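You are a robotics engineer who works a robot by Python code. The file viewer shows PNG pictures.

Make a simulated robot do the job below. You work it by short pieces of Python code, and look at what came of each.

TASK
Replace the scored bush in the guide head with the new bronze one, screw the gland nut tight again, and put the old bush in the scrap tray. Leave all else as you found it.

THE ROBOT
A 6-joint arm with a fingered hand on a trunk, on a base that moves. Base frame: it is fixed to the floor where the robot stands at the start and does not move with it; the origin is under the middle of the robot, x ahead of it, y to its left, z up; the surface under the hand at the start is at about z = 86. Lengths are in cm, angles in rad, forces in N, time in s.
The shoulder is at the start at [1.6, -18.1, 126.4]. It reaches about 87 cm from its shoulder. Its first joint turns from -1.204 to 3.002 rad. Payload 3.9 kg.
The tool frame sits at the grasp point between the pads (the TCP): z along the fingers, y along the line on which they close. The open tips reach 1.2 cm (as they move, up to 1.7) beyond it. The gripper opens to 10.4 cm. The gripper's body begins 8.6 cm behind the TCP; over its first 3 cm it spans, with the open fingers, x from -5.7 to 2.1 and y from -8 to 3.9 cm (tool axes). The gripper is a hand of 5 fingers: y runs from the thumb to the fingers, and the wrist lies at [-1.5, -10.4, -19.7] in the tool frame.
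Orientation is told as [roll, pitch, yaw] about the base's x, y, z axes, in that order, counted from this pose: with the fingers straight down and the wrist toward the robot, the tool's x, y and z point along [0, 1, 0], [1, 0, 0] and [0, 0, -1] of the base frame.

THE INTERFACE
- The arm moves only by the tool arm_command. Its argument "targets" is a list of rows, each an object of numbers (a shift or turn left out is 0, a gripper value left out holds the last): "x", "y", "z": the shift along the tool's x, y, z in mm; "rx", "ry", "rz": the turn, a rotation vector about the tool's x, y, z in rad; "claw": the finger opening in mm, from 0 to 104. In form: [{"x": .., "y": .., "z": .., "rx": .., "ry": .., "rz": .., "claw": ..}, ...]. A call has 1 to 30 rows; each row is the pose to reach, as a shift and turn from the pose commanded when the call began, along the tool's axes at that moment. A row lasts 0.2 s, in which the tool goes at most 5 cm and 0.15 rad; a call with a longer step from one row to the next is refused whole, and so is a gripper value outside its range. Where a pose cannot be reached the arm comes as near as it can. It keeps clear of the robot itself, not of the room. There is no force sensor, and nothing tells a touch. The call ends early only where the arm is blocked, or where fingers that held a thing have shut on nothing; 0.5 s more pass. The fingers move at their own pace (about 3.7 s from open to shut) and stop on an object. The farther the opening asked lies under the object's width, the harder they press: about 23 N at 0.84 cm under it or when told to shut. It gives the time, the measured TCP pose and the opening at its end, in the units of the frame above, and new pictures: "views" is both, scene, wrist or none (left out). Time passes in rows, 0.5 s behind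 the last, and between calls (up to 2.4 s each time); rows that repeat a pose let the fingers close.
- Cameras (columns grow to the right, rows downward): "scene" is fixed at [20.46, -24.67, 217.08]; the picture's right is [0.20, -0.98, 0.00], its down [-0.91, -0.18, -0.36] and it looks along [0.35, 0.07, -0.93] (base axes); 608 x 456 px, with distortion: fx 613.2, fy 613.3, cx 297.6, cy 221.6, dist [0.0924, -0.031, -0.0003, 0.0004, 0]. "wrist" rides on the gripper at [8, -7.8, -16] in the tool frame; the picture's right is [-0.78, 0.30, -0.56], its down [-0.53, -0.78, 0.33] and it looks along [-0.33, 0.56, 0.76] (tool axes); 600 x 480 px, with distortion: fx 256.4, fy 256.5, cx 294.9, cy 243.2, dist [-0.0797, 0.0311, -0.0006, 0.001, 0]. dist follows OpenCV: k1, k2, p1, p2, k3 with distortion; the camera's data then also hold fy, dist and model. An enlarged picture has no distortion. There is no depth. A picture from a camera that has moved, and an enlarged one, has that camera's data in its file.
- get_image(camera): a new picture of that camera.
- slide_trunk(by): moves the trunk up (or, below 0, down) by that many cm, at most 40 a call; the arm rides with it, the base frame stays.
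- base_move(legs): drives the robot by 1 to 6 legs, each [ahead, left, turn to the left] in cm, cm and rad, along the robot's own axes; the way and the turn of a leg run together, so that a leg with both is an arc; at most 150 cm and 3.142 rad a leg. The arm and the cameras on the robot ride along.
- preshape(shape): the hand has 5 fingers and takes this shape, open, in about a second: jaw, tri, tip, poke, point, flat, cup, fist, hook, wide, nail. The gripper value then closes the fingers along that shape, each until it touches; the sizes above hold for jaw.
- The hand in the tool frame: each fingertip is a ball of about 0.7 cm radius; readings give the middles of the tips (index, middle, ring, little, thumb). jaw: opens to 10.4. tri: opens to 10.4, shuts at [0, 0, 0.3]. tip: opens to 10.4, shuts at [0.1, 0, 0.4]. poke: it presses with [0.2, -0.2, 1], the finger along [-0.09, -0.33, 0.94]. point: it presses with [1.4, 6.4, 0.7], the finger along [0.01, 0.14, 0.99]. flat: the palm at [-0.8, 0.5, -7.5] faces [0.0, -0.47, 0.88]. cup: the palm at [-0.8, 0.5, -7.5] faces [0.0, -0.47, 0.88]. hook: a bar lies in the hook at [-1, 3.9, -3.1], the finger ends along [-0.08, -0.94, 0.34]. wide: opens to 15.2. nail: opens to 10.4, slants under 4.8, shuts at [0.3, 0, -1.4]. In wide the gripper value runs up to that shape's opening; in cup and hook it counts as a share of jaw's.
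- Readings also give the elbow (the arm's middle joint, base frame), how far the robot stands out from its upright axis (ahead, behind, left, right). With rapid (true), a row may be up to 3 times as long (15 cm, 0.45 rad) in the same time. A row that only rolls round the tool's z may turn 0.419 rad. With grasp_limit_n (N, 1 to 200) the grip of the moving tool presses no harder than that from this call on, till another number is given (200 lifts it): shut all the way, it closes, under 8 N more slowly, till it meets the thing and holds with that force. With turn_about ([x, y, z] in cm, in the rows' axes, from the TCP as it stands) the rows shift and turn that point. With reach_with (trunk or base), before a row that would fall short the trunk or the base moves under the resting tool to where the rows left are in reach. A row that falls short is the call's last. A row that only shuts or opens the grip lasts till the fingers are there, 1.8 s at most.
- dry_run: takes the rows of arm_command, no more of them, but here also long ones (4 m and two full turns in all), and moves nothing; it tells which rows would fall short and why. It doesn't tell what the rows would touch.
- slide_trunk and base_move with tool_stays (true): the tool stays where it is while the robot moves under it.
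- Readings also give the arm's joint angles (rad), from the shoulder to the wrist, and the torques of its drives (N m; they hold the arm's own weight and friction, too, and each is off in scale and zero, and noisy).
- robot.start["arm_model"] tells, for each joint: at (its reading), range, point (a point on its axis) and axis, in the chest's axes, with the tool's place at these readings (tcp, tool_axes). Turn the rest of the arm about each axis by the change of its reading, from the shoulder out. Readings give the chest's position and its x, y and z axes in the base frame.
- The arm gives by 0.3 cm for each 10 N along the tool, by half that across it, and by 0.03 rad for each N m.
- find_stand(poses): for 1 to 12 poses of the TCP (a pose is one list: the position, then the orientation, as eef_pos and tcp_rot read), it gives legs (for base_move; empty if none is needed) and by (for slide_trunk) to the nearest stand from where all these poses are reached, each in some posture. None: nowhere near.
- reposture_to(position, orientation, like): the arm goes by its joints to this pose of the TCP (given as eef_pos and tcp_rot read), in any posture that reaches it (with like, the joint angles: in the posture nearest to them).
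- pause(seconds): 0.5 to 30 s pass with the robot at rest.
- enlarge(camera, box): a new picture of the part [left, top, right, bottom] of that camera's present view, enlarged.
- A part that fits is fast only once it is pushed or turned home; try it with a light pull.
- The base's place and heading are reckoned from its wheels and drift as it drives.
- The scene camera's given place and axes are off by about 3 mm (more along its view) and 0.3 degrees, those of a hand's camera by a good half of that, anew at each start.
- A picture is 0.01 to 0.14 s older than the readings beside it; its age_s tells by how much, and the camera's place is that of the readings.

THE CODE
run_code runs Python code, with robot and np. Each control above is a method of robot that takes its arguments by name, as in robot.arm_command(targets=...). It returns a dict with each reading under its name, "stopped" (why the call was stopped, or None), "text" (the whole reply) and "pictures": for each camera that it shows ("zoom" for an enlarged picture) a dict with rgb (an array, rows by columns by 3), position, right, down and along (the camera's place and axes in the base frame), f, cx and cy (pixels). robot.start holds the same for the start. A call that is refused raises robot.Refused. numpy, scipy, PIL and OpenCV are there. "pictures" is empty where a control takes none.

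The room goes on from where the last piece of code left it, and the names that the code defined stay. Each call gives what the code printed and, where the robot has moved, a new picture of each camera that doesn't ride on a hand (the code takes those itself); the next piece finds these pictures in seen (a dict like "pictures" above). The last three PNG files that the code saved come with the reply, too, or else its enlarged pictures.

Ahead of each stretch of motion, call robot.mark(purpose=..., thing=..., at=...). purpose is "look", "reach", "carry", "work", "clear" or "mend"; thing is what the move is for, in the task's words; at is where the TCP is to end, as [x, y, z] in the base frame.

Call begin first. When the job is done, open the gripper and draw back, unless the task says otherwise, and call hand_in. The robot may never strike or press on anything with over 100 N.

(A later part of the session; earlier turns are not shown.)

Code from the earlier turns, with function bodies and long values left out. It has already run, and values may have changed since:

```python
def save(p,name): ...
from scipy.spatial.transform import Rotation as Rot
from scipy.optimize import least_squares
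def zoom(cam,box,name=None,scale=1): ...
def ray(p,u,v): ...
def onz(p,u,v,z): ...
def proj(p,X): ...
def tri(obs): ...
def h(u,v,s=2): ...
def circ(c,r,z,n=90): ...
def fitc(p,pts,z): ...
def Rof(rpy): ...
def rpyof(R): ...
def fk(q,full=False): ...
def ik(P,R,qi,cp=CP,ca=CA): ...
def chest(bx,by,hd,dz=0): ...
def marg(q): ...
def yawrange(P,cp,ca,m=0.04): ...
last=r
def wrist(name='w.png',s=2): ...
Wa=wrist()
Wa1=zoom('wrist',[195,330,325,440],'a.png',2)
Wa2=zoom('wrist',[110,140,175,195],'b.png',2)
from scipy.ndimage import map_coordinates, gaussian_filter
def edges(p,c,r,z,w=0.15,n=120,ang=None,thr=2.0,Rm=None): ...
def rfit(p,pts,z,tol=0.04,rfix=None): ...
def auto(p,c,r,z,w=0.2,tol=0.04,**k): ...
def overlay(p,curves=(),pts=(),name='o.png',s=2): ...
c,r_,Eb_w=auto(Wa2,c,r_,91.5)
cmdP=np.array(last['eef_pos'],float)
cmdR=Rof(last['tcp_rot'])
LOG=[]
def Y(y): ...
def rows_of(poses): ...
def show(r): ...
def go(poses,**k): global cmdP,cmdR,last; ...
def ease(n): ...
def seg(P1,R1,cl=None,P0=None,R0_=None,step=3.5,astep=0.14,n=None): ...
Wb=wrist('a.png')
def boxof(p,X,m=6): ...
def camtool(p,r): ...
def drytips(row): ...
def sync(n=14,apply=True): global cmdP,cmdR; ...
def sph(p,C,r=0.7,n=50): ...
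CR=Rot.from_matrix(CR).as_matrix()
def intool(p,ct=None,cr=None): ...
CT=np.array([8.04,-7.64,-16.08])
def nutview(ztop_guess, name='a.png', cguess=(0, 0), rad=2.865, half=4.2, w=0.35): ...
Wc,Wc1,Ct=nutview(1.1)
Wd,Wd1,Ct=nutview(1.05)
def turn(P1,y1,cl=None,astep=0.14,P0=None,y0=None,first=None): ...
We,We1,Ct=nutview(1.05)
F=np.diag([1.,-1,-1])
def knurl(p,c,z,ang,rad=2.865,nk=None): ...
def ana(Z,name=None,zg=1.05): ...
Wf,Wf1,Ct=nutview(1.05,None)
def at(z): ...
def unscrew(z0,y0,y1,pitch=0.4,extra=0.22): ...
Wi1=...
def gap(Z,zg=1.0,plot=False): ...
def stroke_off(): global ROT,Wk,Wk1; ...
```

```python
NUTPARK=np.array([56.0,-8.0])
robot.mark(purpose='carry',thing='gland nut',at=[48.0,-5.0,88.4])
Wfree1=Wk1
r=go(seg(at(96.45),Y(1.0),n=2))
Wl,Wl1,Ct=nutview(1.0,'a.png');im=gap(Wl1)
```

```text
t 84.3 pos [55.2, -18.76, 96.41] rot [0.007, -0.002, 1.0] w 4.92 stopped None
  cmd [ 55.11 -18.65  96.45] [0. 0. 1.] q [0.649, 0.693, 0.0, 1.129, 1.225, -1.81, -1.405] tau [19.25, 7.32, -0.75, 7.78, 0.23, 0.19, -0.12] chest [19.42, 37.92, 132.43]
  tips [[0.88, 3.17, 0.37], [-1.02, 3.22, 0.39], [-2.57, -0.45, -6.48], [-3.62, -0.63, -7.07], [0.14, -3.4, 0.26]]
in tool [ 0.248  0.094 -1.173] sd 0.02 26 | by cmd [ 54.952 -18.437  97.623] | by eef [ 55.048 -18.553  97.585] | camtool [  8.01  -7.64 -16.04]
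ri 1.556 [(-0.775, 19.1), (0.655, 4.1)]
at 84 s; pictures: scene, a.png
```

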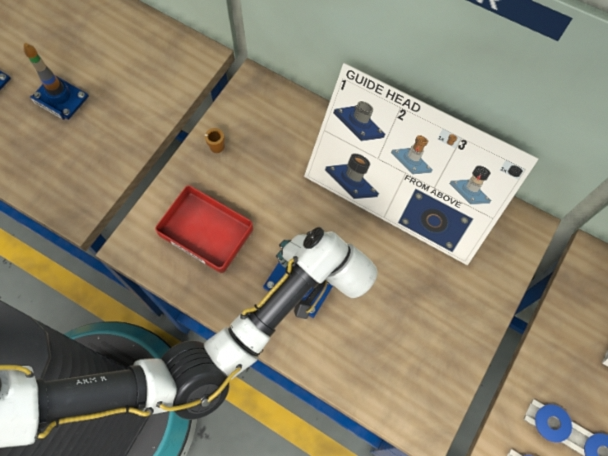

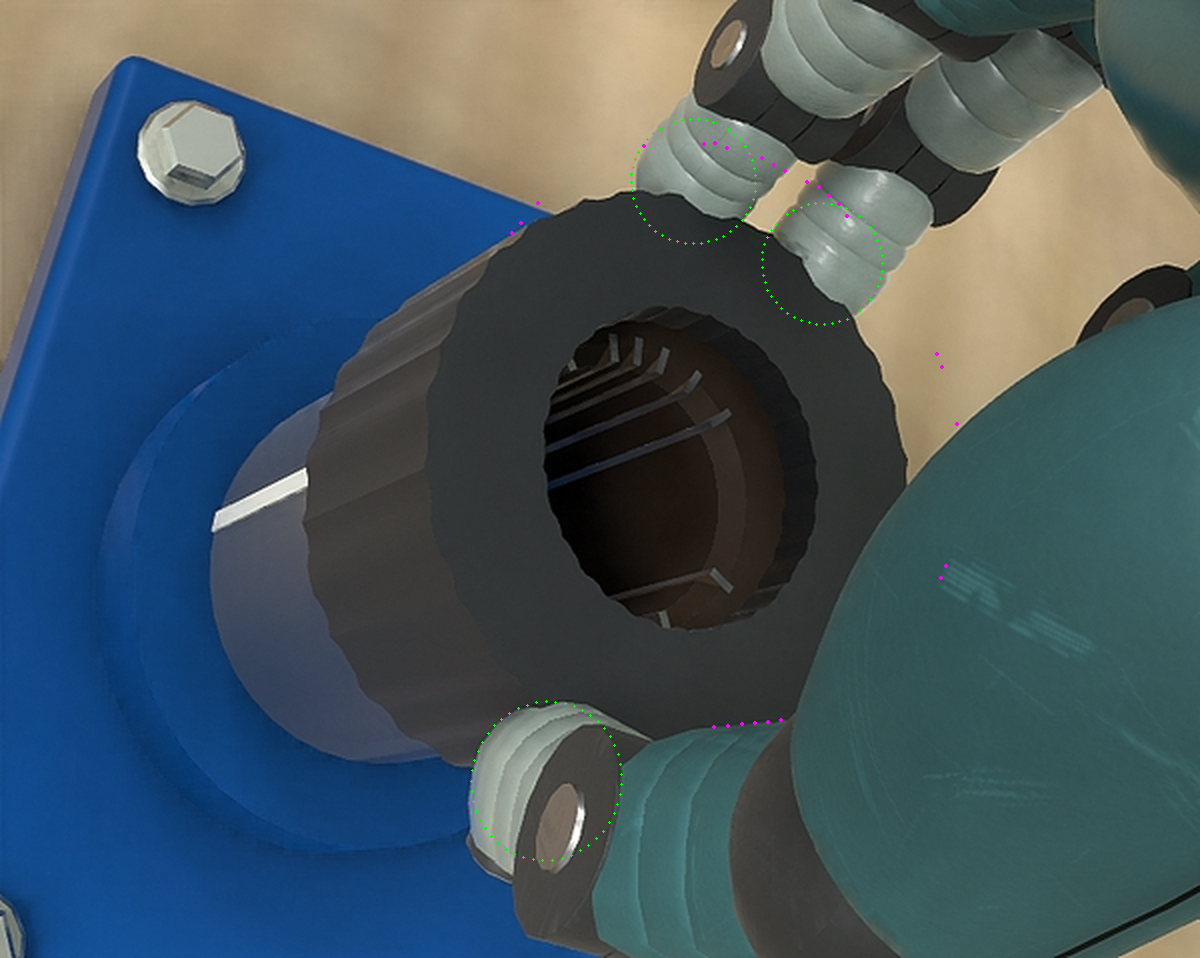

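```python
Zt=intool(Wl1,F@CT,F@CR)
wn=[h(*a) for a in [(635,191),(907,460),(427,405),(500,245),(850,312),(440,545),(770,230),(490,640)]]
for z in (0,0.3,0.6): print(z,fitc(Zt,wn,z))
def fit3(Zt,c,z,rad=2.865,ri=1.627,H=2.85,name=None,tilt0=(0,0),w=0.2,bot=(-25,70),top=(-180,55)):
    x=np.r_[c,z,tilt0]
    for it,ww in enumerate((w,0.1,0.08)):
        Rm=Rot.from_rotvec([x[3],x[4],0]).as_matrix();Cb=x[:3]-Rm[:,2]*H
        sets=[(edges(Zt,x[:2],rad,x[2],ww,ang=[top],Rm=Rm,thr=1),rad,0),(edges(Zt,x[:2],ri,x[2],ww,Rm=Rm,thr=1),ri,0),(edges(Zt,Cb[:2],rad,Cb[2],ww,ang=[bot],Rm=Rm,thr=1),rad,H)]
        rays=[(np.array([ray(Zt,u,v)[1] for u,v in E]),r_,hh) for E,r_,hh in sets if len(E)]
        def f(x):
            n=Rot.from_rotvec([x[3],x[4],0]).as_matrix()[:,2];o=Zt['position'];out=[]
            for D,r_,hh in rays:
                C=x[:3]-n*hh;t=((C-o)@n)/(D@n);out.append(np.linalg.norm(o+D*t[:,None]-C,axis=1)-r_)
            return np.concatenate(out)
        s=least_squares(f,x,loss='cauchy',f_scale=0.025);x=s.x
    print('top centre',x[:3].round(3),'tilt',x[3:].round(4),'bottom centre',(x[:3]-Rot.from_rotvec([x[3],x[4],0]).as_matrix()[:,2]*H).round(3),'med res',np.median(abs(s.fun)).round(3))
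    if name: overlay(Zt,[],[E for E,_,_ in sets if len(E)],name)
    return x
x=fit3(Zt,fitc(Zt,wn,0.3)[0],0.3,name='a.png')
for Z in (Wc1,Wd1,Wf1,Wi1,Wfree1): fit3(intool(Z,F@CT,F@CR),(0.05,0.1),1.0)
Wl2=zoom('wrist',[205,215,350,350],'b.png',2)
x=fit3(intool(Wl2,F@CT,F@CR),x[:2],x[2])
```

```text
0 (array([-0.005, -0.017]), np.float64(2.933), np.float64(0.018))
0.3 (array([0.145, 0.125]), np.float64(2.879), np.float64(0.018))
0.6 (array([0.295, 0.268]), np.float64(2.824), np.float64(0.017))
top centre [0.185 0.206 0.394] tilt [0.0114 0.0012] bottom centre [ 0.181  0.239 -2.456] med res 0.012
top centre [-0.043  0.079  1.162] tilt [ 0.013  -0.0104] bottom centre [-0.014  0.116 -1.688] med res 0.014
top centre [0.028 0.152 1.18 ] tilt [ 0.0126 -0.01  ] bottom centre [ 0.056  0.187 -1.669] med res 0.014
top centre [0.126 0.184 1.093] tilt [ 0.0084 -0.0113] bottom centre [ 0.158  0.208 -1.757] med res 0.013
top centre [0.192 0.264 1.019] tilt [ 0.0207 -0.0026] bottom centre [ 0.199  0.323 -1.831] med res 0.016
top centre [0.201 0.166 1.106] tilt [ 0.006  -0.0172] bottom centre [ 0.25   0.183 -1.744] med res 0.014
top centre [0.188 0.209 0.401] tilt [0.012  0.0007] bottom centre [ 0.186  0.243 -2.448] med res 0.014
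at 84 s; pictures: a.png, b.png
```

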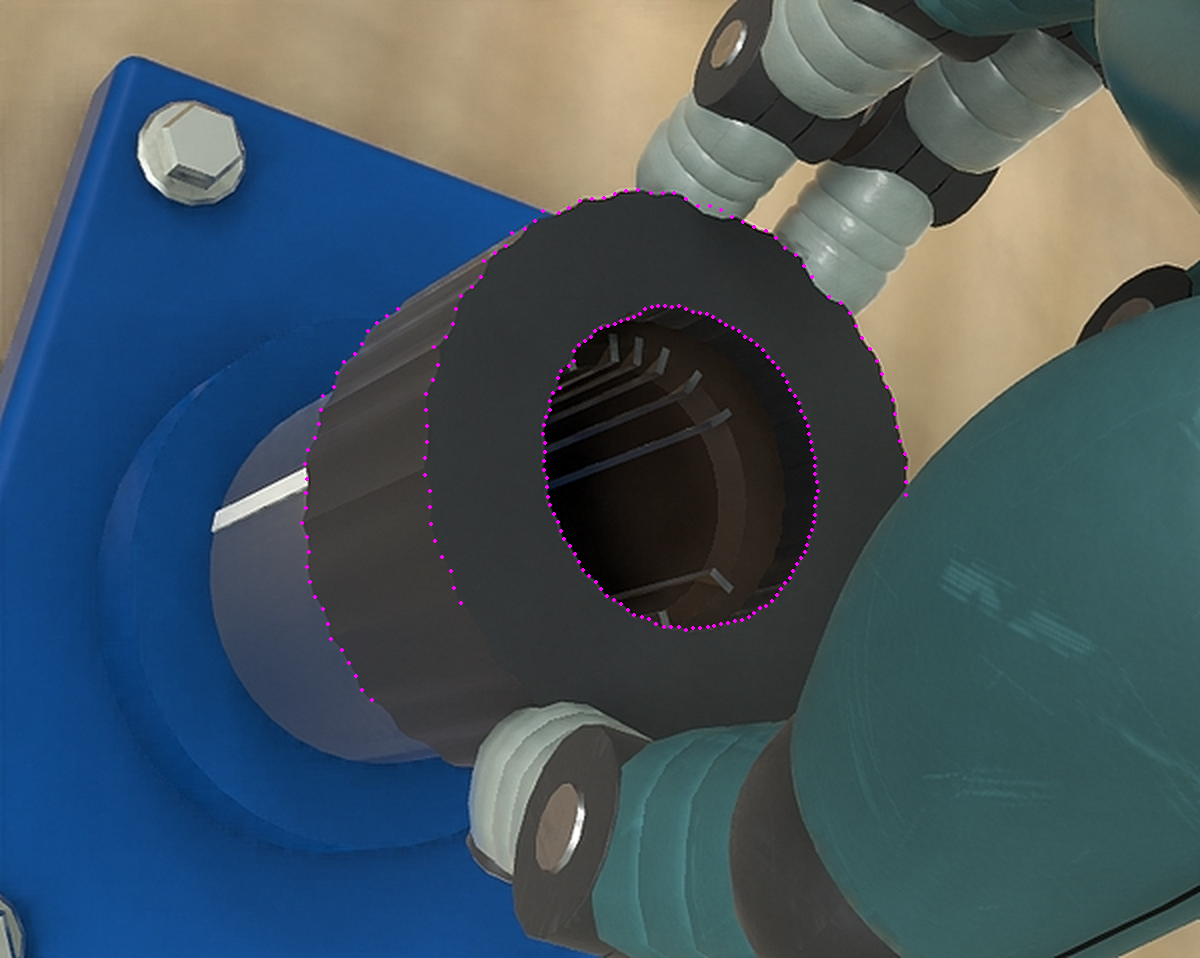

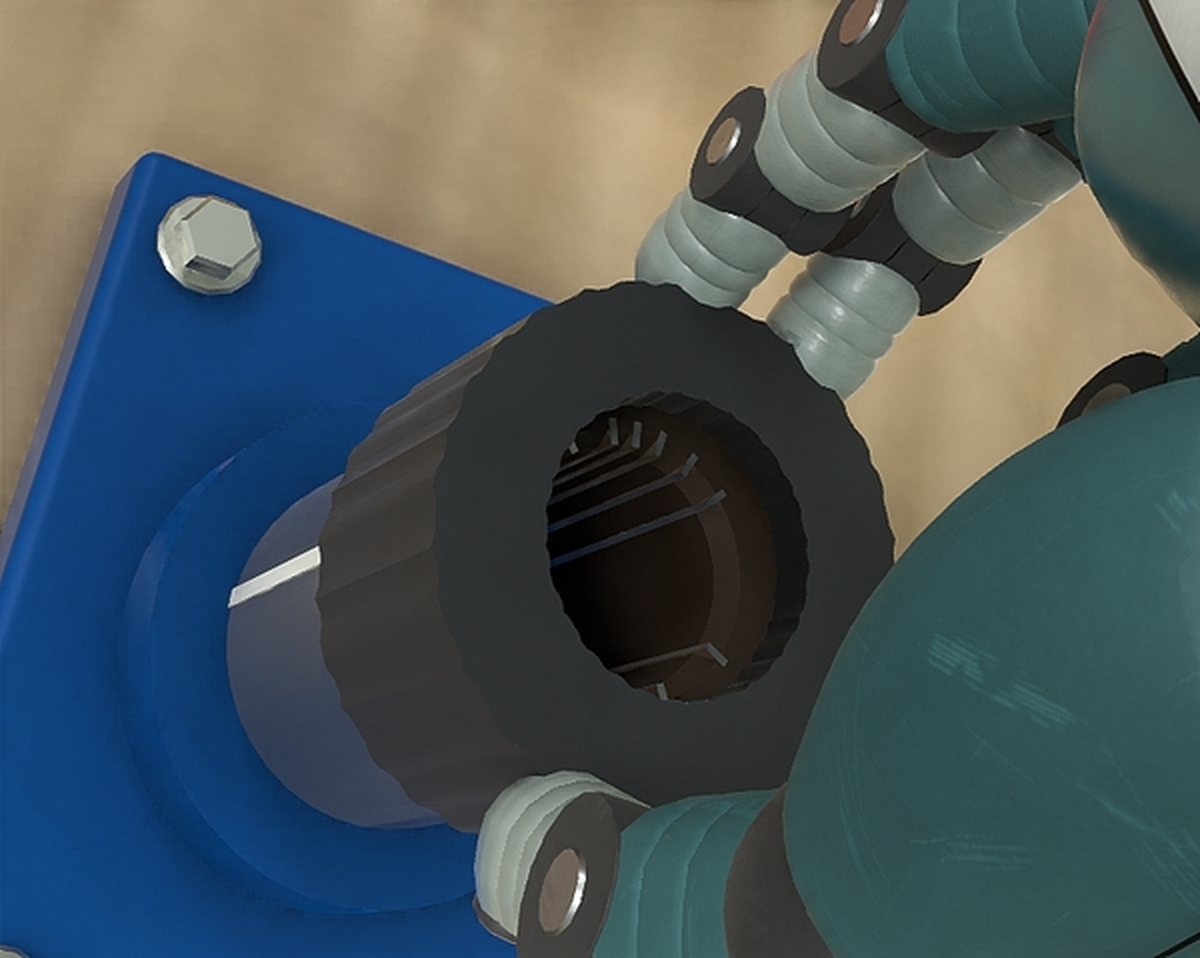

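```python
im=gap(Wl1,0.3);im=gap(Wl2,0.3);ana(Wl1,None,0.3);
print(last['text'])
print(LOG[-2][2]['text'])
```

```text
ri 1.62 [(-0.405, 4.6), (0.875, 2.1), (1.41, 2.8)]
ri 1.624 [(-0.415, 4.6), (0.875, 1.8), (1.41, 2.5)]
knurl (30, np.float64(0.0171), np.float64(5.35)) boss free fit [0.145 0.229] 3.375 34 nut c [0.178 0.229] height over boss [7.192]
clock: 84.3
eef_pos: [55.2, -18.76, 96.41]
tcp_rot: [0.007, -0.002, 1.0]
gripper_width: 4.92
shape: tri
fingertips: [[0.88, 3.17, 0.37], [-1.02, 3.22, 0.39], [-2.57, -0.45, -6.48], [-3.62, -0.63, -7.07], [0.14, -3.4, 0.26]]
joint angles: [0.649, 0.693, 0.0, 1.129, 1.225, -1.81, -1.405]
joint torques: [19.25, 7.32, -0.75, 7.78, 0.23, 0.19, -0.12]
elbow: [28.78, -5.37, 113.84]
joints allow a turn about the tool's z of: [3.316, -0.349]
trunk travel left (down, up): [-42.7, 3.0]
robot x, y, heading: [22.22, 37.42, -0.296]
stands out: [54.6, 31.4, 28.4, 59.9]
chest position: [19.42, 37.92, 132.43]
chest axes: [[0.9564, -0.292, -0.0043], [0.292, 0.9564, 0.004], [0.003, -0.0051, 1.0]]
clock: 83.5
eef_pos: [55.11, -18.69, 95.87]
tcp_rot: [0.005, 0.003, 1.05]
gripper_width: 4.97
shape: tri
fingertips: [[0.88, 3.17, 0.37], [-0.87, 3.14, 0.37], [-2.57, -0.45, -6.48], [-3.62, -0.63, -7.07], [0.14, -3.4, 0.26]]
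joint angles: [0.674, 0.677, 0.0, 1.082, 1.197, -1.834, -1.475]
joint torques: [19.1, 6.86, -0.86, 7.19, 0.18, 0.19, -0.14]
elbow: [29.5, -5.05, 114.22]
joints allow a turn about the tool's z of: [3.491, -0.349]
trunk travel left (down, up): [-42.7, 3.0]
robot x, y, heading: [22.22, 37.43, -0.296]
stands out: [54.5, 31.4, 28.4, 60.0]
chest position: [19.41, 37.93, 132.43]
chest axes: [[0.9564, -0.292, -0.0043], [0.292, 0.9564, 0.0039], [0.0029, -0.005, 1.0]]
at 84 s; pictures: none, as the robot has not moved
```

```python
robot.mark(purpose='mend',thing='gland nut',at=at(96.2).tolist())
r=go([(cmdP,cmdR,68)])
r=go(turn(at(95.35),-0.5,astep=0.14))
r=go([(at(95.35),Y(-0.5),0)])
Wm,Wm1,Ct=nutview(1.3,None);fit3(intool(Wm1,F@CT,F@CR),(0.1,0.1),1.3);gap(Wm1,1.3)
ps=turn(at(95.40),-0.1)
ps+=turn(at(96.2),0.25,P0=at(95.40),y0=-0.1,astep=0.1)
r=go(ps)
Wn,Wn1,Ct=nutview(1.3,'a.png');fit3(intool(Wn1,F@CT,F@CR),(0.1,0.1),1.3);gap(Wn1,1.3);
```

```text
t 85.8 pos [55.06, -18.64, 96.43] rot [0.007, -0.002, 1.0] w 7.03 stopped None
  cmd [ 55.11 -18.65  96.45] [0. 0. 1.] q [0.649, 0.695, 0.0, 1.129, 1.225, -1.812, -1.405] tau [17.32, 7.12, -0.52, 6.84, 0.12, 0.26, -0.19] chest [19.41, 37.96, 132.43]
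  tips [[0.84, 4.08, 0.39], [-0.89, 4.1, 0.4], [-2.54, -0.83, -5.76], [-3.59, -0.81, -6.46], [0.04, -4.3, 0.32]]
t 88.6 pos [55.06, -18.74, 95.47] rot [0.001, -0.003, -0.498] w 7.0 stopped None
  cmd [ 55.11 -18.65  95.35] [ 0.   0.  -0.5] q [0.122, 0.703, 0.0, 1.787, 0.51, -1.239, 0.353] tau [11.7, 7.71, -0.65, 6.5, -0.72, 0.67, -0.13] chest [19.31, 38.04, 132.54]
  tips [[0.84, 4.08, 0.39], [-0.89, 4.1, 0.4], [-2.51, -0.69, -5.52], [-3.7, -0.81, -6.22], [-0.02, -4.17, 0.32]]
t 90.3 pos [55.07, -18.8, 95.4] rot [0.0, -0.002, -0.494] w 4.63 stopped None
  cmd [ 55.11 -18.65  95.35] [ 0.   0.  -0.5] q [0.122, 0.702, 0.0, 1.784, 0.511, -1.239, 0.347] tau [12.18, 7.58, -0.84, 6.32, -0.79, 0.41, -0.23] chest [19.34, 38.0, 132.54]
  tips [[0.91, 3.1, 0.41], [-0.86, 3.09, 0.38], [-2.56, -0.68, -6.26], [-3.63, -0.81, -6.79], [-0.02, -3.37, 0.32]]
in tool [ 0.102 -0.182 -1.285] sd 0.022 78 | by cmd [ 54.999 -18.473  96.635] | by eef [ 54.956 -18.623  96.684] | camtool [  8.07  -7.7  -16.12]
top centre [0.16  0.239 1.405] tilt [ 0.0172 -0.0086] bottom centre [ 0.184  0.288 -1.445] med res 0.014
ri 1.623 [(-0.395, 5.5), (0.9, 1.7), (1.42, 3.1)]
t 92.4 pos [55.16, -19.21, 96.24] rot [-0.012, 0.003, 0.245] w 3.7 stopped None
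  cmd [ 55.11 -18.65  96.2 ] [0.   0.   0.25] q [0.244, 0.859, 0.0, 1.604, 1.166, -1.265, -0.529] tau [9.96, 7.43, -0.69, 7.66, 1.37, -0.8, 0.16] chest [19.58, 37.63, 132.44]
  tips [[0.77, 3.05, 0.58], [-0.99, 2.5, 0.49], [-2.45, -0.46, -6.59], [-3.66, -0.58, -7.16], [-1.03, -2.71, 0.16]]
in tool [-0.066  0.322 -1.01 ] sd 0.024 33 | by cmd [ 55.438 -18.634  97.21 ] | by eef [ 55.488 -19.183  97.25 ] | camtool [  7.95  -7.75 -15.97]
top centre [ 0.023 -0.02   0.97 ] tilt [-0.0875  0.0932] bottom centre [-0.242 -0.269 -1.857] med res 0.033
ri 1.626 [(-0.35, 21.6)]
at 92 s; pictures: scene, a.png
```

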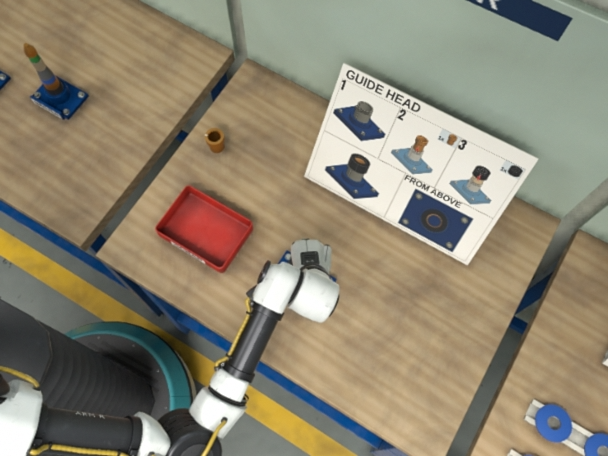

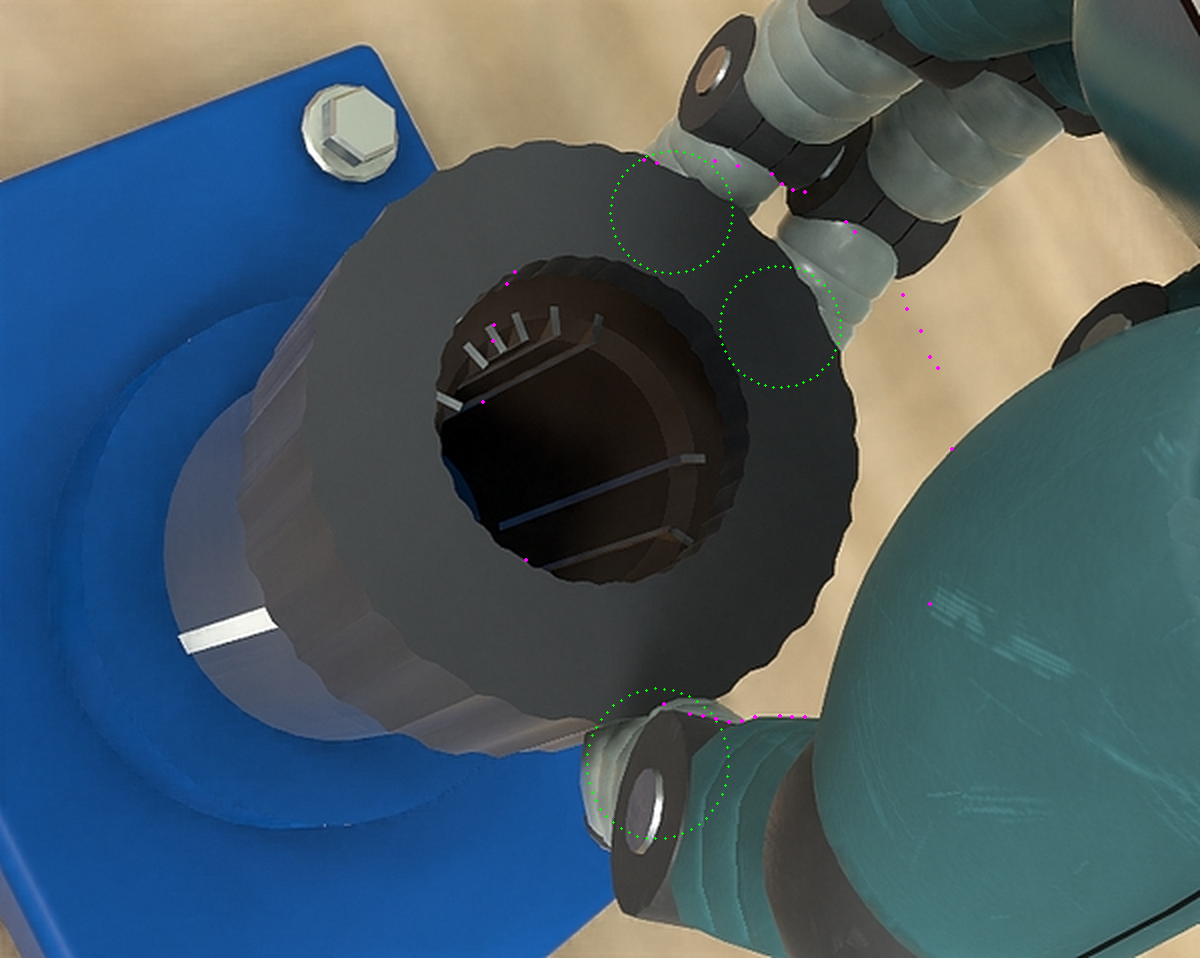

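```python
r=robot.get_image(camera='wrist');print(r['text'])
Wo1=zoom('wrist',[195,210,345,350],'b.png',2)
Zt=intool(Wn1,F@CT,F@CR)
wn=[h(*a) for a in [(550,140),(858,465),(305,420),(385,210),(750,213),(778,660),(560,720),(375,612)]]
for z in (0.5,1,1.4): print(z,fitc(Zt,wn,z))
x=fit3(Zt,fitc(Zt,wn,1)[0],1,name='a.png',top=(-180,180))
x=fit3(intool(Wo1,F@CT,F@CR),x[:2],x[2],tilt0=x[3:],top=(-180,180))
```

```text
taken
0.5 (array([1.103, 0.112]), np.float64(3.077), np.float64(0.094))
1 (array([1.326, 0.354]), np.float64(2.978), np.float64(0.091))
1.4 (array([1.504, 0.547]), np.float64(2.899), np.float64(0.088))
top centre [1.398 0.327 0.911] tilt [-0.032   0.1573] bottom centre [ 0.952  0.237 -1.903] med res 0.012
top centre [1.4   0.326 0.906] tilt [-0.031   0.1581] bottom centre [ 0.951  0.239 -1.907] med res 0.012
at 92 s; pictures: b.png, a.png
```

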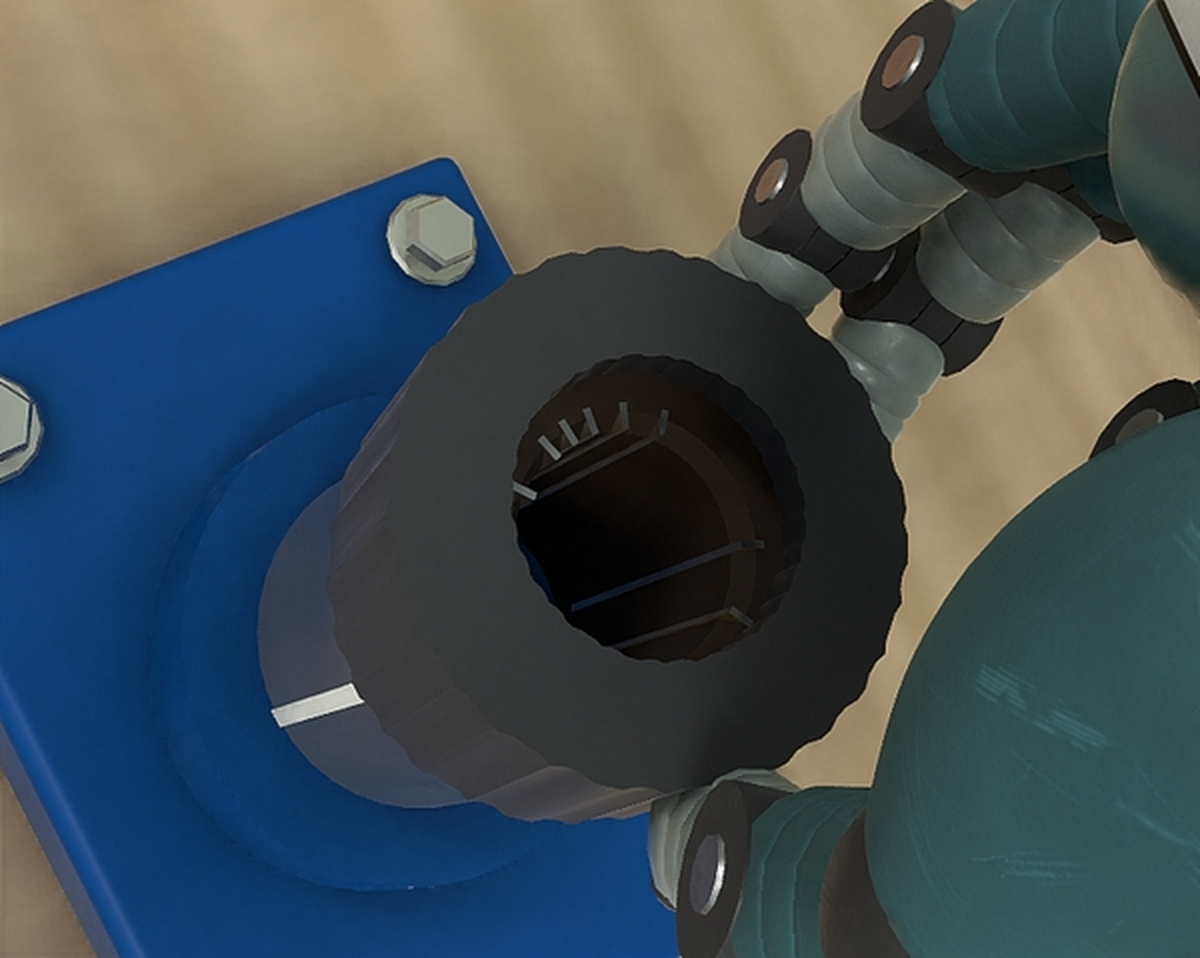

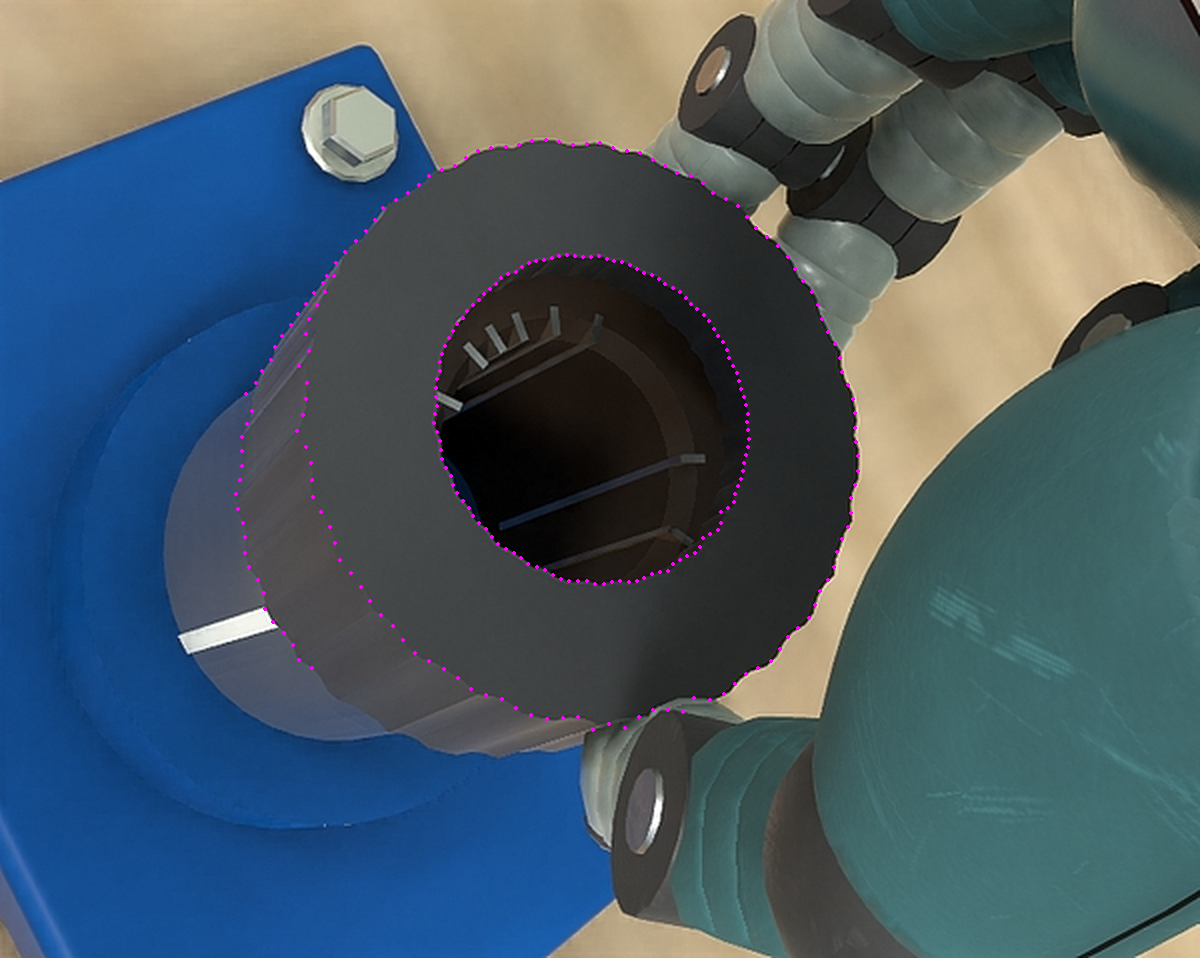

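```python
robot.mark(purpose='mend',thing='gland nut',at=at(95.45).tolist())
r=go([(cmdP,cmdR,68),(at(95.8),cmdR,68),(at(95.45),cmdR,68)])
Wp,Wp1,Ct=nutview(1.25,None);x=fit3(intool(Wp1,F@CT,F@CR),(0.15,0.15),1.3,name='a.png');gap(Wp1,1.25);ana(Wp1,None,1.25);ana(Wm1,None,1.3);
```

```text
t 94.1 pos [54.97, -18.75, 95.36] rot [-0.002, 0.004, 0.252] w 6.73 stopped None
  cmd [ 55.11 -18.65  95.45] [0.   0.   0.25] q [0.241, 0.845, 0.0, 1.588, 1.168, -1.264, -0.546] tau [13.44, 8.81, -0.85, 5.71, -0.24, 0.65, -0.22] chest [19.41, 38.04, 132.44]
  tips [[0.79, 4.14, 0.42], [-0.99, 4.16, 0.39], [-2.49, -0.73, -5.57], [-3.62, -0.8, -6.22], [-0.06, -4.21, 0.31]]
in tool [ 0.112  0.028 -1.16 ] sd 0.022 89 | by cmd [ 55.109 -18.535  96.61 ] | by eef [ 54.973 -18.631  96.519] | camtool [  7.89  -7.73 -16.26]
top centre [0.16  0.033 1.27 ] tilt [ 0.0096 -0.0102] bottom centre [ 0.189  0.06  -1.579] med res 0.015
ri 1.625 [(-0.38, 3.6), (0.975, 1.0), (1.5, 2.1)]
knurl (30, np.float64(0.0212), np.float64(3.77)) boss free fit [ 0.141 -0.006] 3.38 30 nut c [ 0.113 -0.027] height over boss [7.397]
knurl (30, np.float64(0.0164), np.float64(-4.9)) boss free fit [0.12  0.229] 3.383 36 nut c [0.102 0.181] height over boss [7.436]
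at 94 s; pictures: scene, a.png
```

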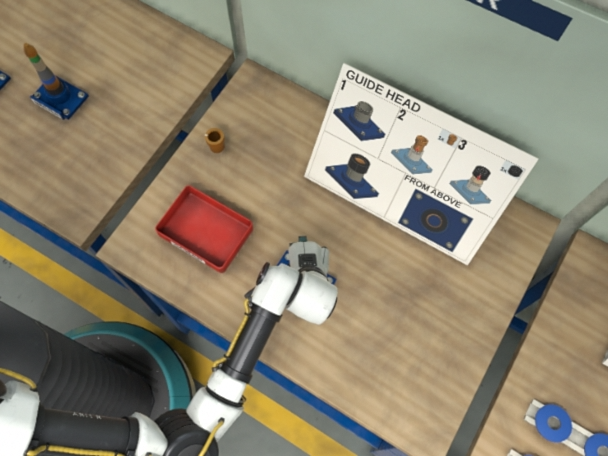

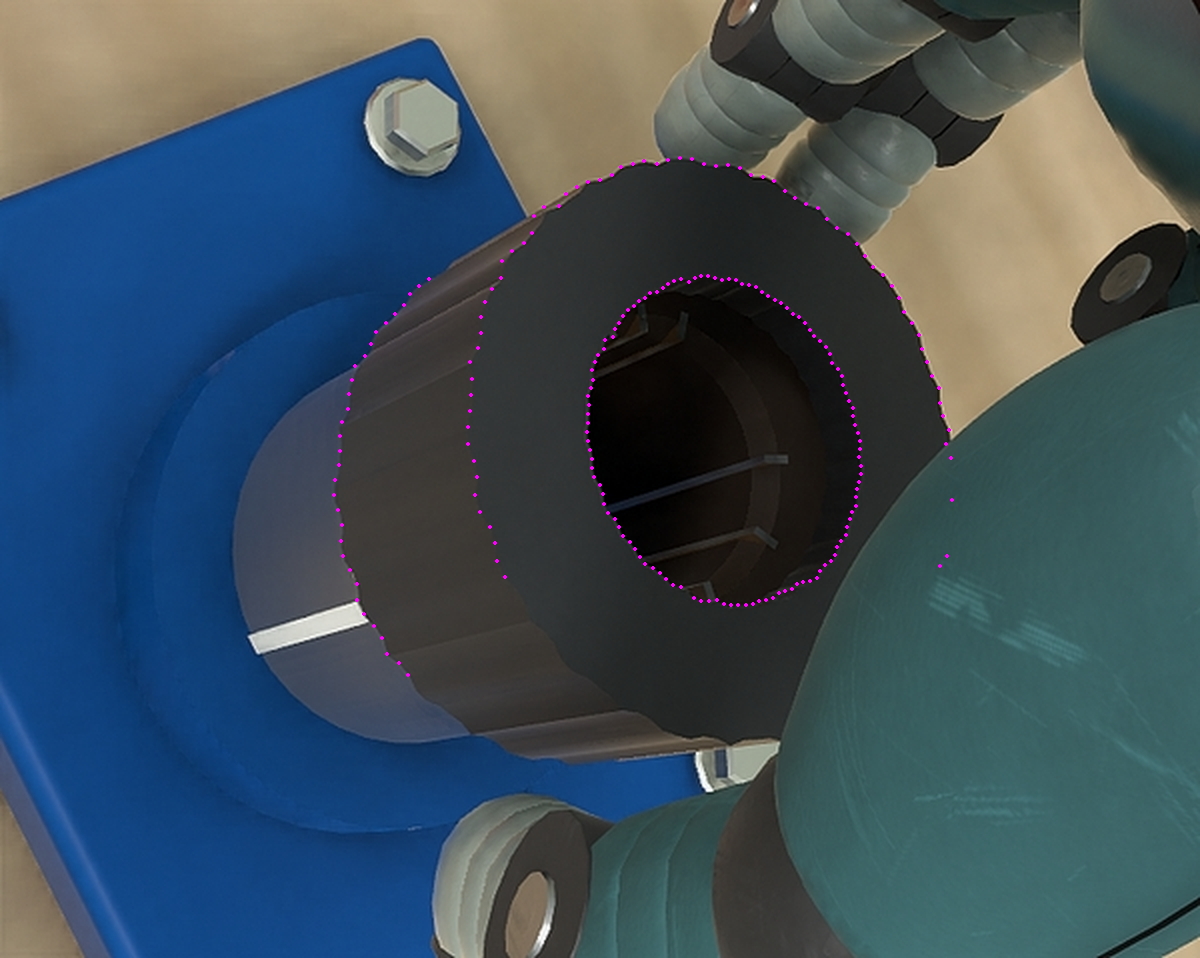

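```python
r=go([(at(95.45),cmdR,40)],grasp_limit_n=10)
Wq,Wq1,Ct=nutview(1.25,None);x=fit3(intool(Wq1,F@CT,F@CR),(0.15,0.15),1.3);gap(Wq1,1.25)
robot.mark(purpose='carry',thing='gland nut',at=[48.0,-5.0,88.4])
r=go([(at(z),cmdR,None) for z in (95.7,96.05,96.4)])
Wr,Wr1,Ct=nutview(1.2,None);x=fit3(intool(Wr1,F@CT,F@CR),(0.15,0.15),1.2,name='a.png')
```

```text
t 95.3 pos [54.99, -18.74, 95.32] rot [-0.002, 0.004, 0.252] w 5.15 stopped None
  cmd [ 55.11 -18.65  95.45] [0.   0.   0.25] q [0.241, 0.843, 0.0, 1.587, 1.168, -1.264, -0.546] tau [13.37, 9.2, -0.75, 6.13, -0.26, 0.63, -0.11] chest [19.43, 38.05, 132.44]
  tips [[0.84, 3.45, 0.4], [-0.9, 3.34, 0.35], [-2.57, -0.63, -6.11], [-3.61, -0.73, -6.66], [-0.04, -3.31, 0.33]]
in tool [ 0.147  0.    -1.266] sd 0.02 69 | by cmd [ 55.074 -18.508  96.716] | by eef [ 54.958 -18.594  96.586] | camtool [  7.9   -7.72 -16.27]
top centre [0.169 0.045 1.346] tilt [ 0.007  -0.0111] bottom centre [ 0.201  0.065 -1.504] med res 0.015
ri 1.622 [(-0.375, 4.1), (0.98, 1.1), (1.5, 2.2)]
t 96.5 pos [55.15, -18.73, 96.4] rot [-0.002, 0.004, 0.251] w 5.06 stopped None
  cmd [ 55.11 -18.65  96.4 ] [0.   0.   0.25] q [0.253, 0.852, 0.0, 1.599, 1.171, -1.278, -0.532] tau [14.55, 8.96, -0.7, 6.35, -0.15, 0.77, -0.16] chest [19.43, 38.02, 132.44]
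  tips [[0.83, 3.32, 0.35], [-0.83, 3.31, 0.33], [-2.5, -0.34, -6.67], [-3.69, -0.61, -7.02], [-0.04, -3.31, 0.33]]
in tool [ 0.1    0.033 -1.082] sd 0.023 79 | by cmd [ 55.117 -18.545  97.482] | by eef [ 55.161 -18.622  97.481] | camtool [  7.99  -7.96 -16.01]
top centre [0.173 0.081 1.272] tilt [ 0.0114 -0.0113] bottom centre [ 0.206  0.113 -1.578] med res 0.015
at 97 s; pictures: scene, a.png
```

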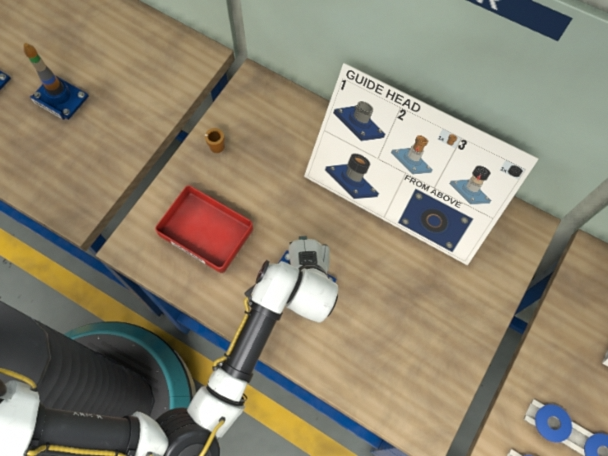

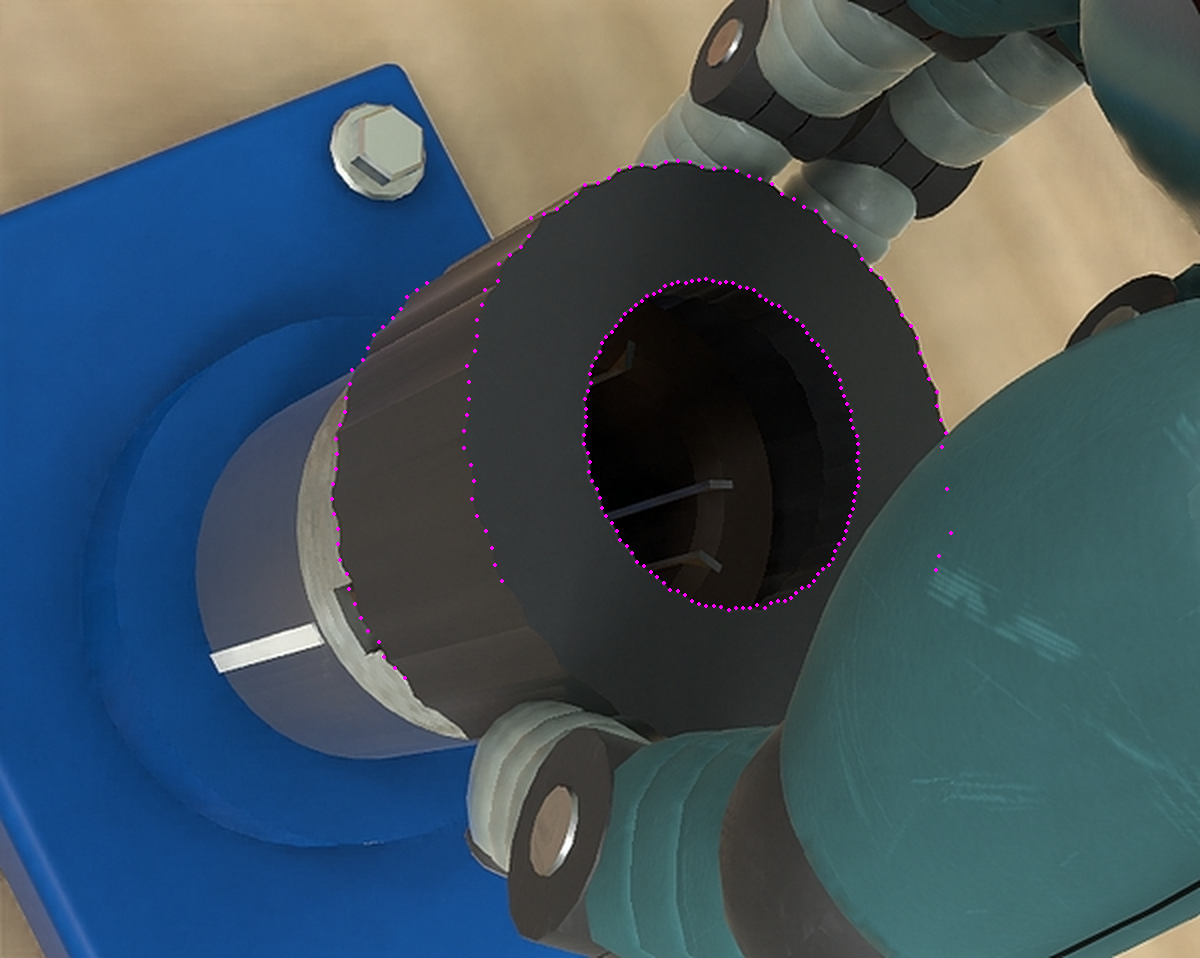

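```python
def ortho(p,x0,x1,y0,y1,z,res=0.15):
    X,Yy=np.meshgrid(np.arange(x0,x1,res),np.arange(y0,y1,res),indexing='ij')
    uv=proj(p,np.c_[X.ravel(),Yy.ravel(),z+0*X.ravel()])
    g=p['rgb'].astype(float).mean(2)
    return map_coordinates(g,[uv[:,1],uv[:,0]],order=1,cval=np.nan).reshape(X.shape)
# bush height from wrist view A
wb=[h(*a) for a in [(590,836),(500,820),(420,776),(355,710),(670,824),(725,790),(757,740)]]
for z in (86.2,86.5,86.8): print(z,fitc(Wa2,wb,z))
print(fitc(Wa2,Eb_w,91.6))
cb=fitc(Wa2,Eb_w,91.6)[0]
for uv in [(345,560),(660,688),(780,652),(300,480)]:
    s=least_squares(lambda x:np.linalg.norm(onz(Wa2,*h(*uv),x[0])[:2]-cb)-2.19,[90]);print('collar bottom',s.x)
# plate side in view A: top edge and bottom edge
for z in (86.3,86.5,86.7): print(z,[ (onz(Wa1,*h(*uv),z)[:2]@[0.335,0.942]).round(2) for uv in [(433,92),(177,610)]])
print('plate edge t expected',np.array([54.83,-18.63])@[0.335,0.942]+6.43)
for (a,b,reg) in [(Wa,We,(66,76,-22,-10)),(Wa,Wp,(66,76,-22,-10)),(We,Wp,(64,74,-24,-10)),(Wb,We,(62,70,-36,-24))]:
    sc=[]
    for z in np.arange(85,88.01,0.1):
        A=ortho(a,*reg,z);Bq=ortho(b,*reg,z)
        A=gaussian_filter(A,1.5)-gaussian_filter(A,6);Bq=gaussian_filter(Bq,1.5)-gaussian_filter(Bq,6)
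        sc.append((np.corrcoef(A.ravel(),Bq.ravel())[0,1],z))
    print(max(sc))
```

```text
86.2 (array([84.715,  7.246]), np.float64(1.785), np.float64(0.014))
86.5 (array([84.532,  7.213]), np.float64(1.773), np.float64(0.014))
86.8 (array([84.348,  7.18 ]), np.float64(1.76), np.float64(0.014))
(array([84.488,  7.232]), np.float64(2.19), np.float64(0.005))
collar bottom [89.97446093]
collar bottom [89.99477443]
collar bottom [89.97772554]
collar bottom [89.94725049]
86.3 [np.float64(7.04), np.float64(7.22)]
86.5 [np.float64(7.11), np.float64(7.29)]
86.7 [np.float64(7.18), np.float64(7.36)]
plate edge t expected 7.248590000000002
(np.float64(0.9579448971512201), np.float64(86.39999999999992))
(np.float64(0.1536051225394241), np.float64(85.49999999999997))
(np.float64(0.1407163412570652), np.float64(86.09999999999994))
(np.float64(0.17242252559469473), np.float64(85.99999999999994))
at 97 s; pictures: none, as the robot has not moved
```

```python
def bez(ctrl,y0,y1,n,cl=None,ya=0.0,yb=1.0):
    ctrl=np.array(ctrl,float);t=np.linspace(0,1,400)[:,None];k=len(ctrl)-1
    from math import comb
    C=sum(comb(k,i)*t**i*(1-t)**(k-i)*ctrl[i] for i in range(k+1))
    L=np.r_[0,np.cumsum(np.linalg.norm(np.diff(C,axis=0),axis=1))];L/=L[-1];out=[]
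    for s in ease(n):
        P=np.array([np.interp(s,L,C[:,j]) for j in range(3)])
        out.append((P,Y(y0+(y1-y0)*np.clip((s-ya)/(yb-ya),0,1)),cl))
    return out
PK=np.array([51.5,-32.5]);YP=-0.35
ps=[(at(z),Y(0.25),None) for z in (96.9,97.6,98.3)]
ps+=bez([at(98.3),at(100.5),np.r_[PK,103],np.r_[PK,90]],0.25,YP,9)
ps+=[(np.r_[PK,z],Y(YP),None) for z in (89.0,88.4,88.05)]
print(np.array([p[0] for p in ps]).round(1));d=robot.dry_run(targets=rows_of(ps))['text'];print(d)
if d.startswith('every'):
    robot.mark(purpose='carry',thing='gland nut',at=[51.5,-32.5,88.05])
    r=go(ps)
    Ws,Ws1,Ct=nutview(1.2,None);x=fit3(intool(Ws1,F@CT,F@CR),(0.15,0.15),1.2,name='a.png');wrist('b.png')
```

```text
[[ 55.1 -18.6  96.9]
 [ 55.1 -18.6  97.6]
 [ 55.1 -18.6  98.3]
 [ 54.9 -19.5  99.2]
 [ 54.3 -21.9 100. ]
 [ 53.6 -24.5 100. ]
 [ 52.9 -26.9  99.5]
 [ 52.4 -29.2  98.2]
 [ 51.9 -30.9  96.3]
 [ 51.6 -32.   93.9]
 [ 51.5 -32.4  91.3]
 [ 51.5 -32.5  90. ]
 [ 51.5 -32.5  89. ]
 [ 51.5 -32.5  88.4]
 [ 51.5 -32.5  88. ]]
every row is in reach
fingertips at the last pose, as now bent (base frame): [[54.8, -32.9, 87.7], [54.2, -34.5, 87.7], [50.2, -34.8, 94.7], [49.6, -35.8, 95.1], [48.3, -31.4, 87.8]]
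t 99.8 pos [51.56, -32.71, 88.22] rot [-0.002, -0.001, -0.351] w 5.06 stopped None
  cmd [ 51.5  -32.5   88.05] [ 0.    0.   -0.35] q [0.356, 0.789, 0.0, 1.089, 0.929, -0.949, -0.346] tau [13.73, 9.99, -0.76, 6.09, -0.39, 0.72, -0.21] chest [19.44, 37.99, 132.44]
  tips [[0.83, 3.32, 0.35], [-0.83, 3.31, 0.33], [-2.5, -0.34, -6.67], [-3.69, -0.61, -7.02], [-0.04, -3.31, 0.33]]
in tool [ 0.13  -0.011 -1.175] sd 0.022 80 | by cmd [ 51.534 -32.374  89.225] | by eef [ 51.594 -32.582  89.394] | camtool [  8.04  -7.8  -16.01]
top centre [0.185 0.08  1.301] tilt [ 0.0124 -0.0108] bottom centre [ 0.215  0.116 -1.549] med res 0.016
at 100 s; pictures: scene, a.png, b.png
```

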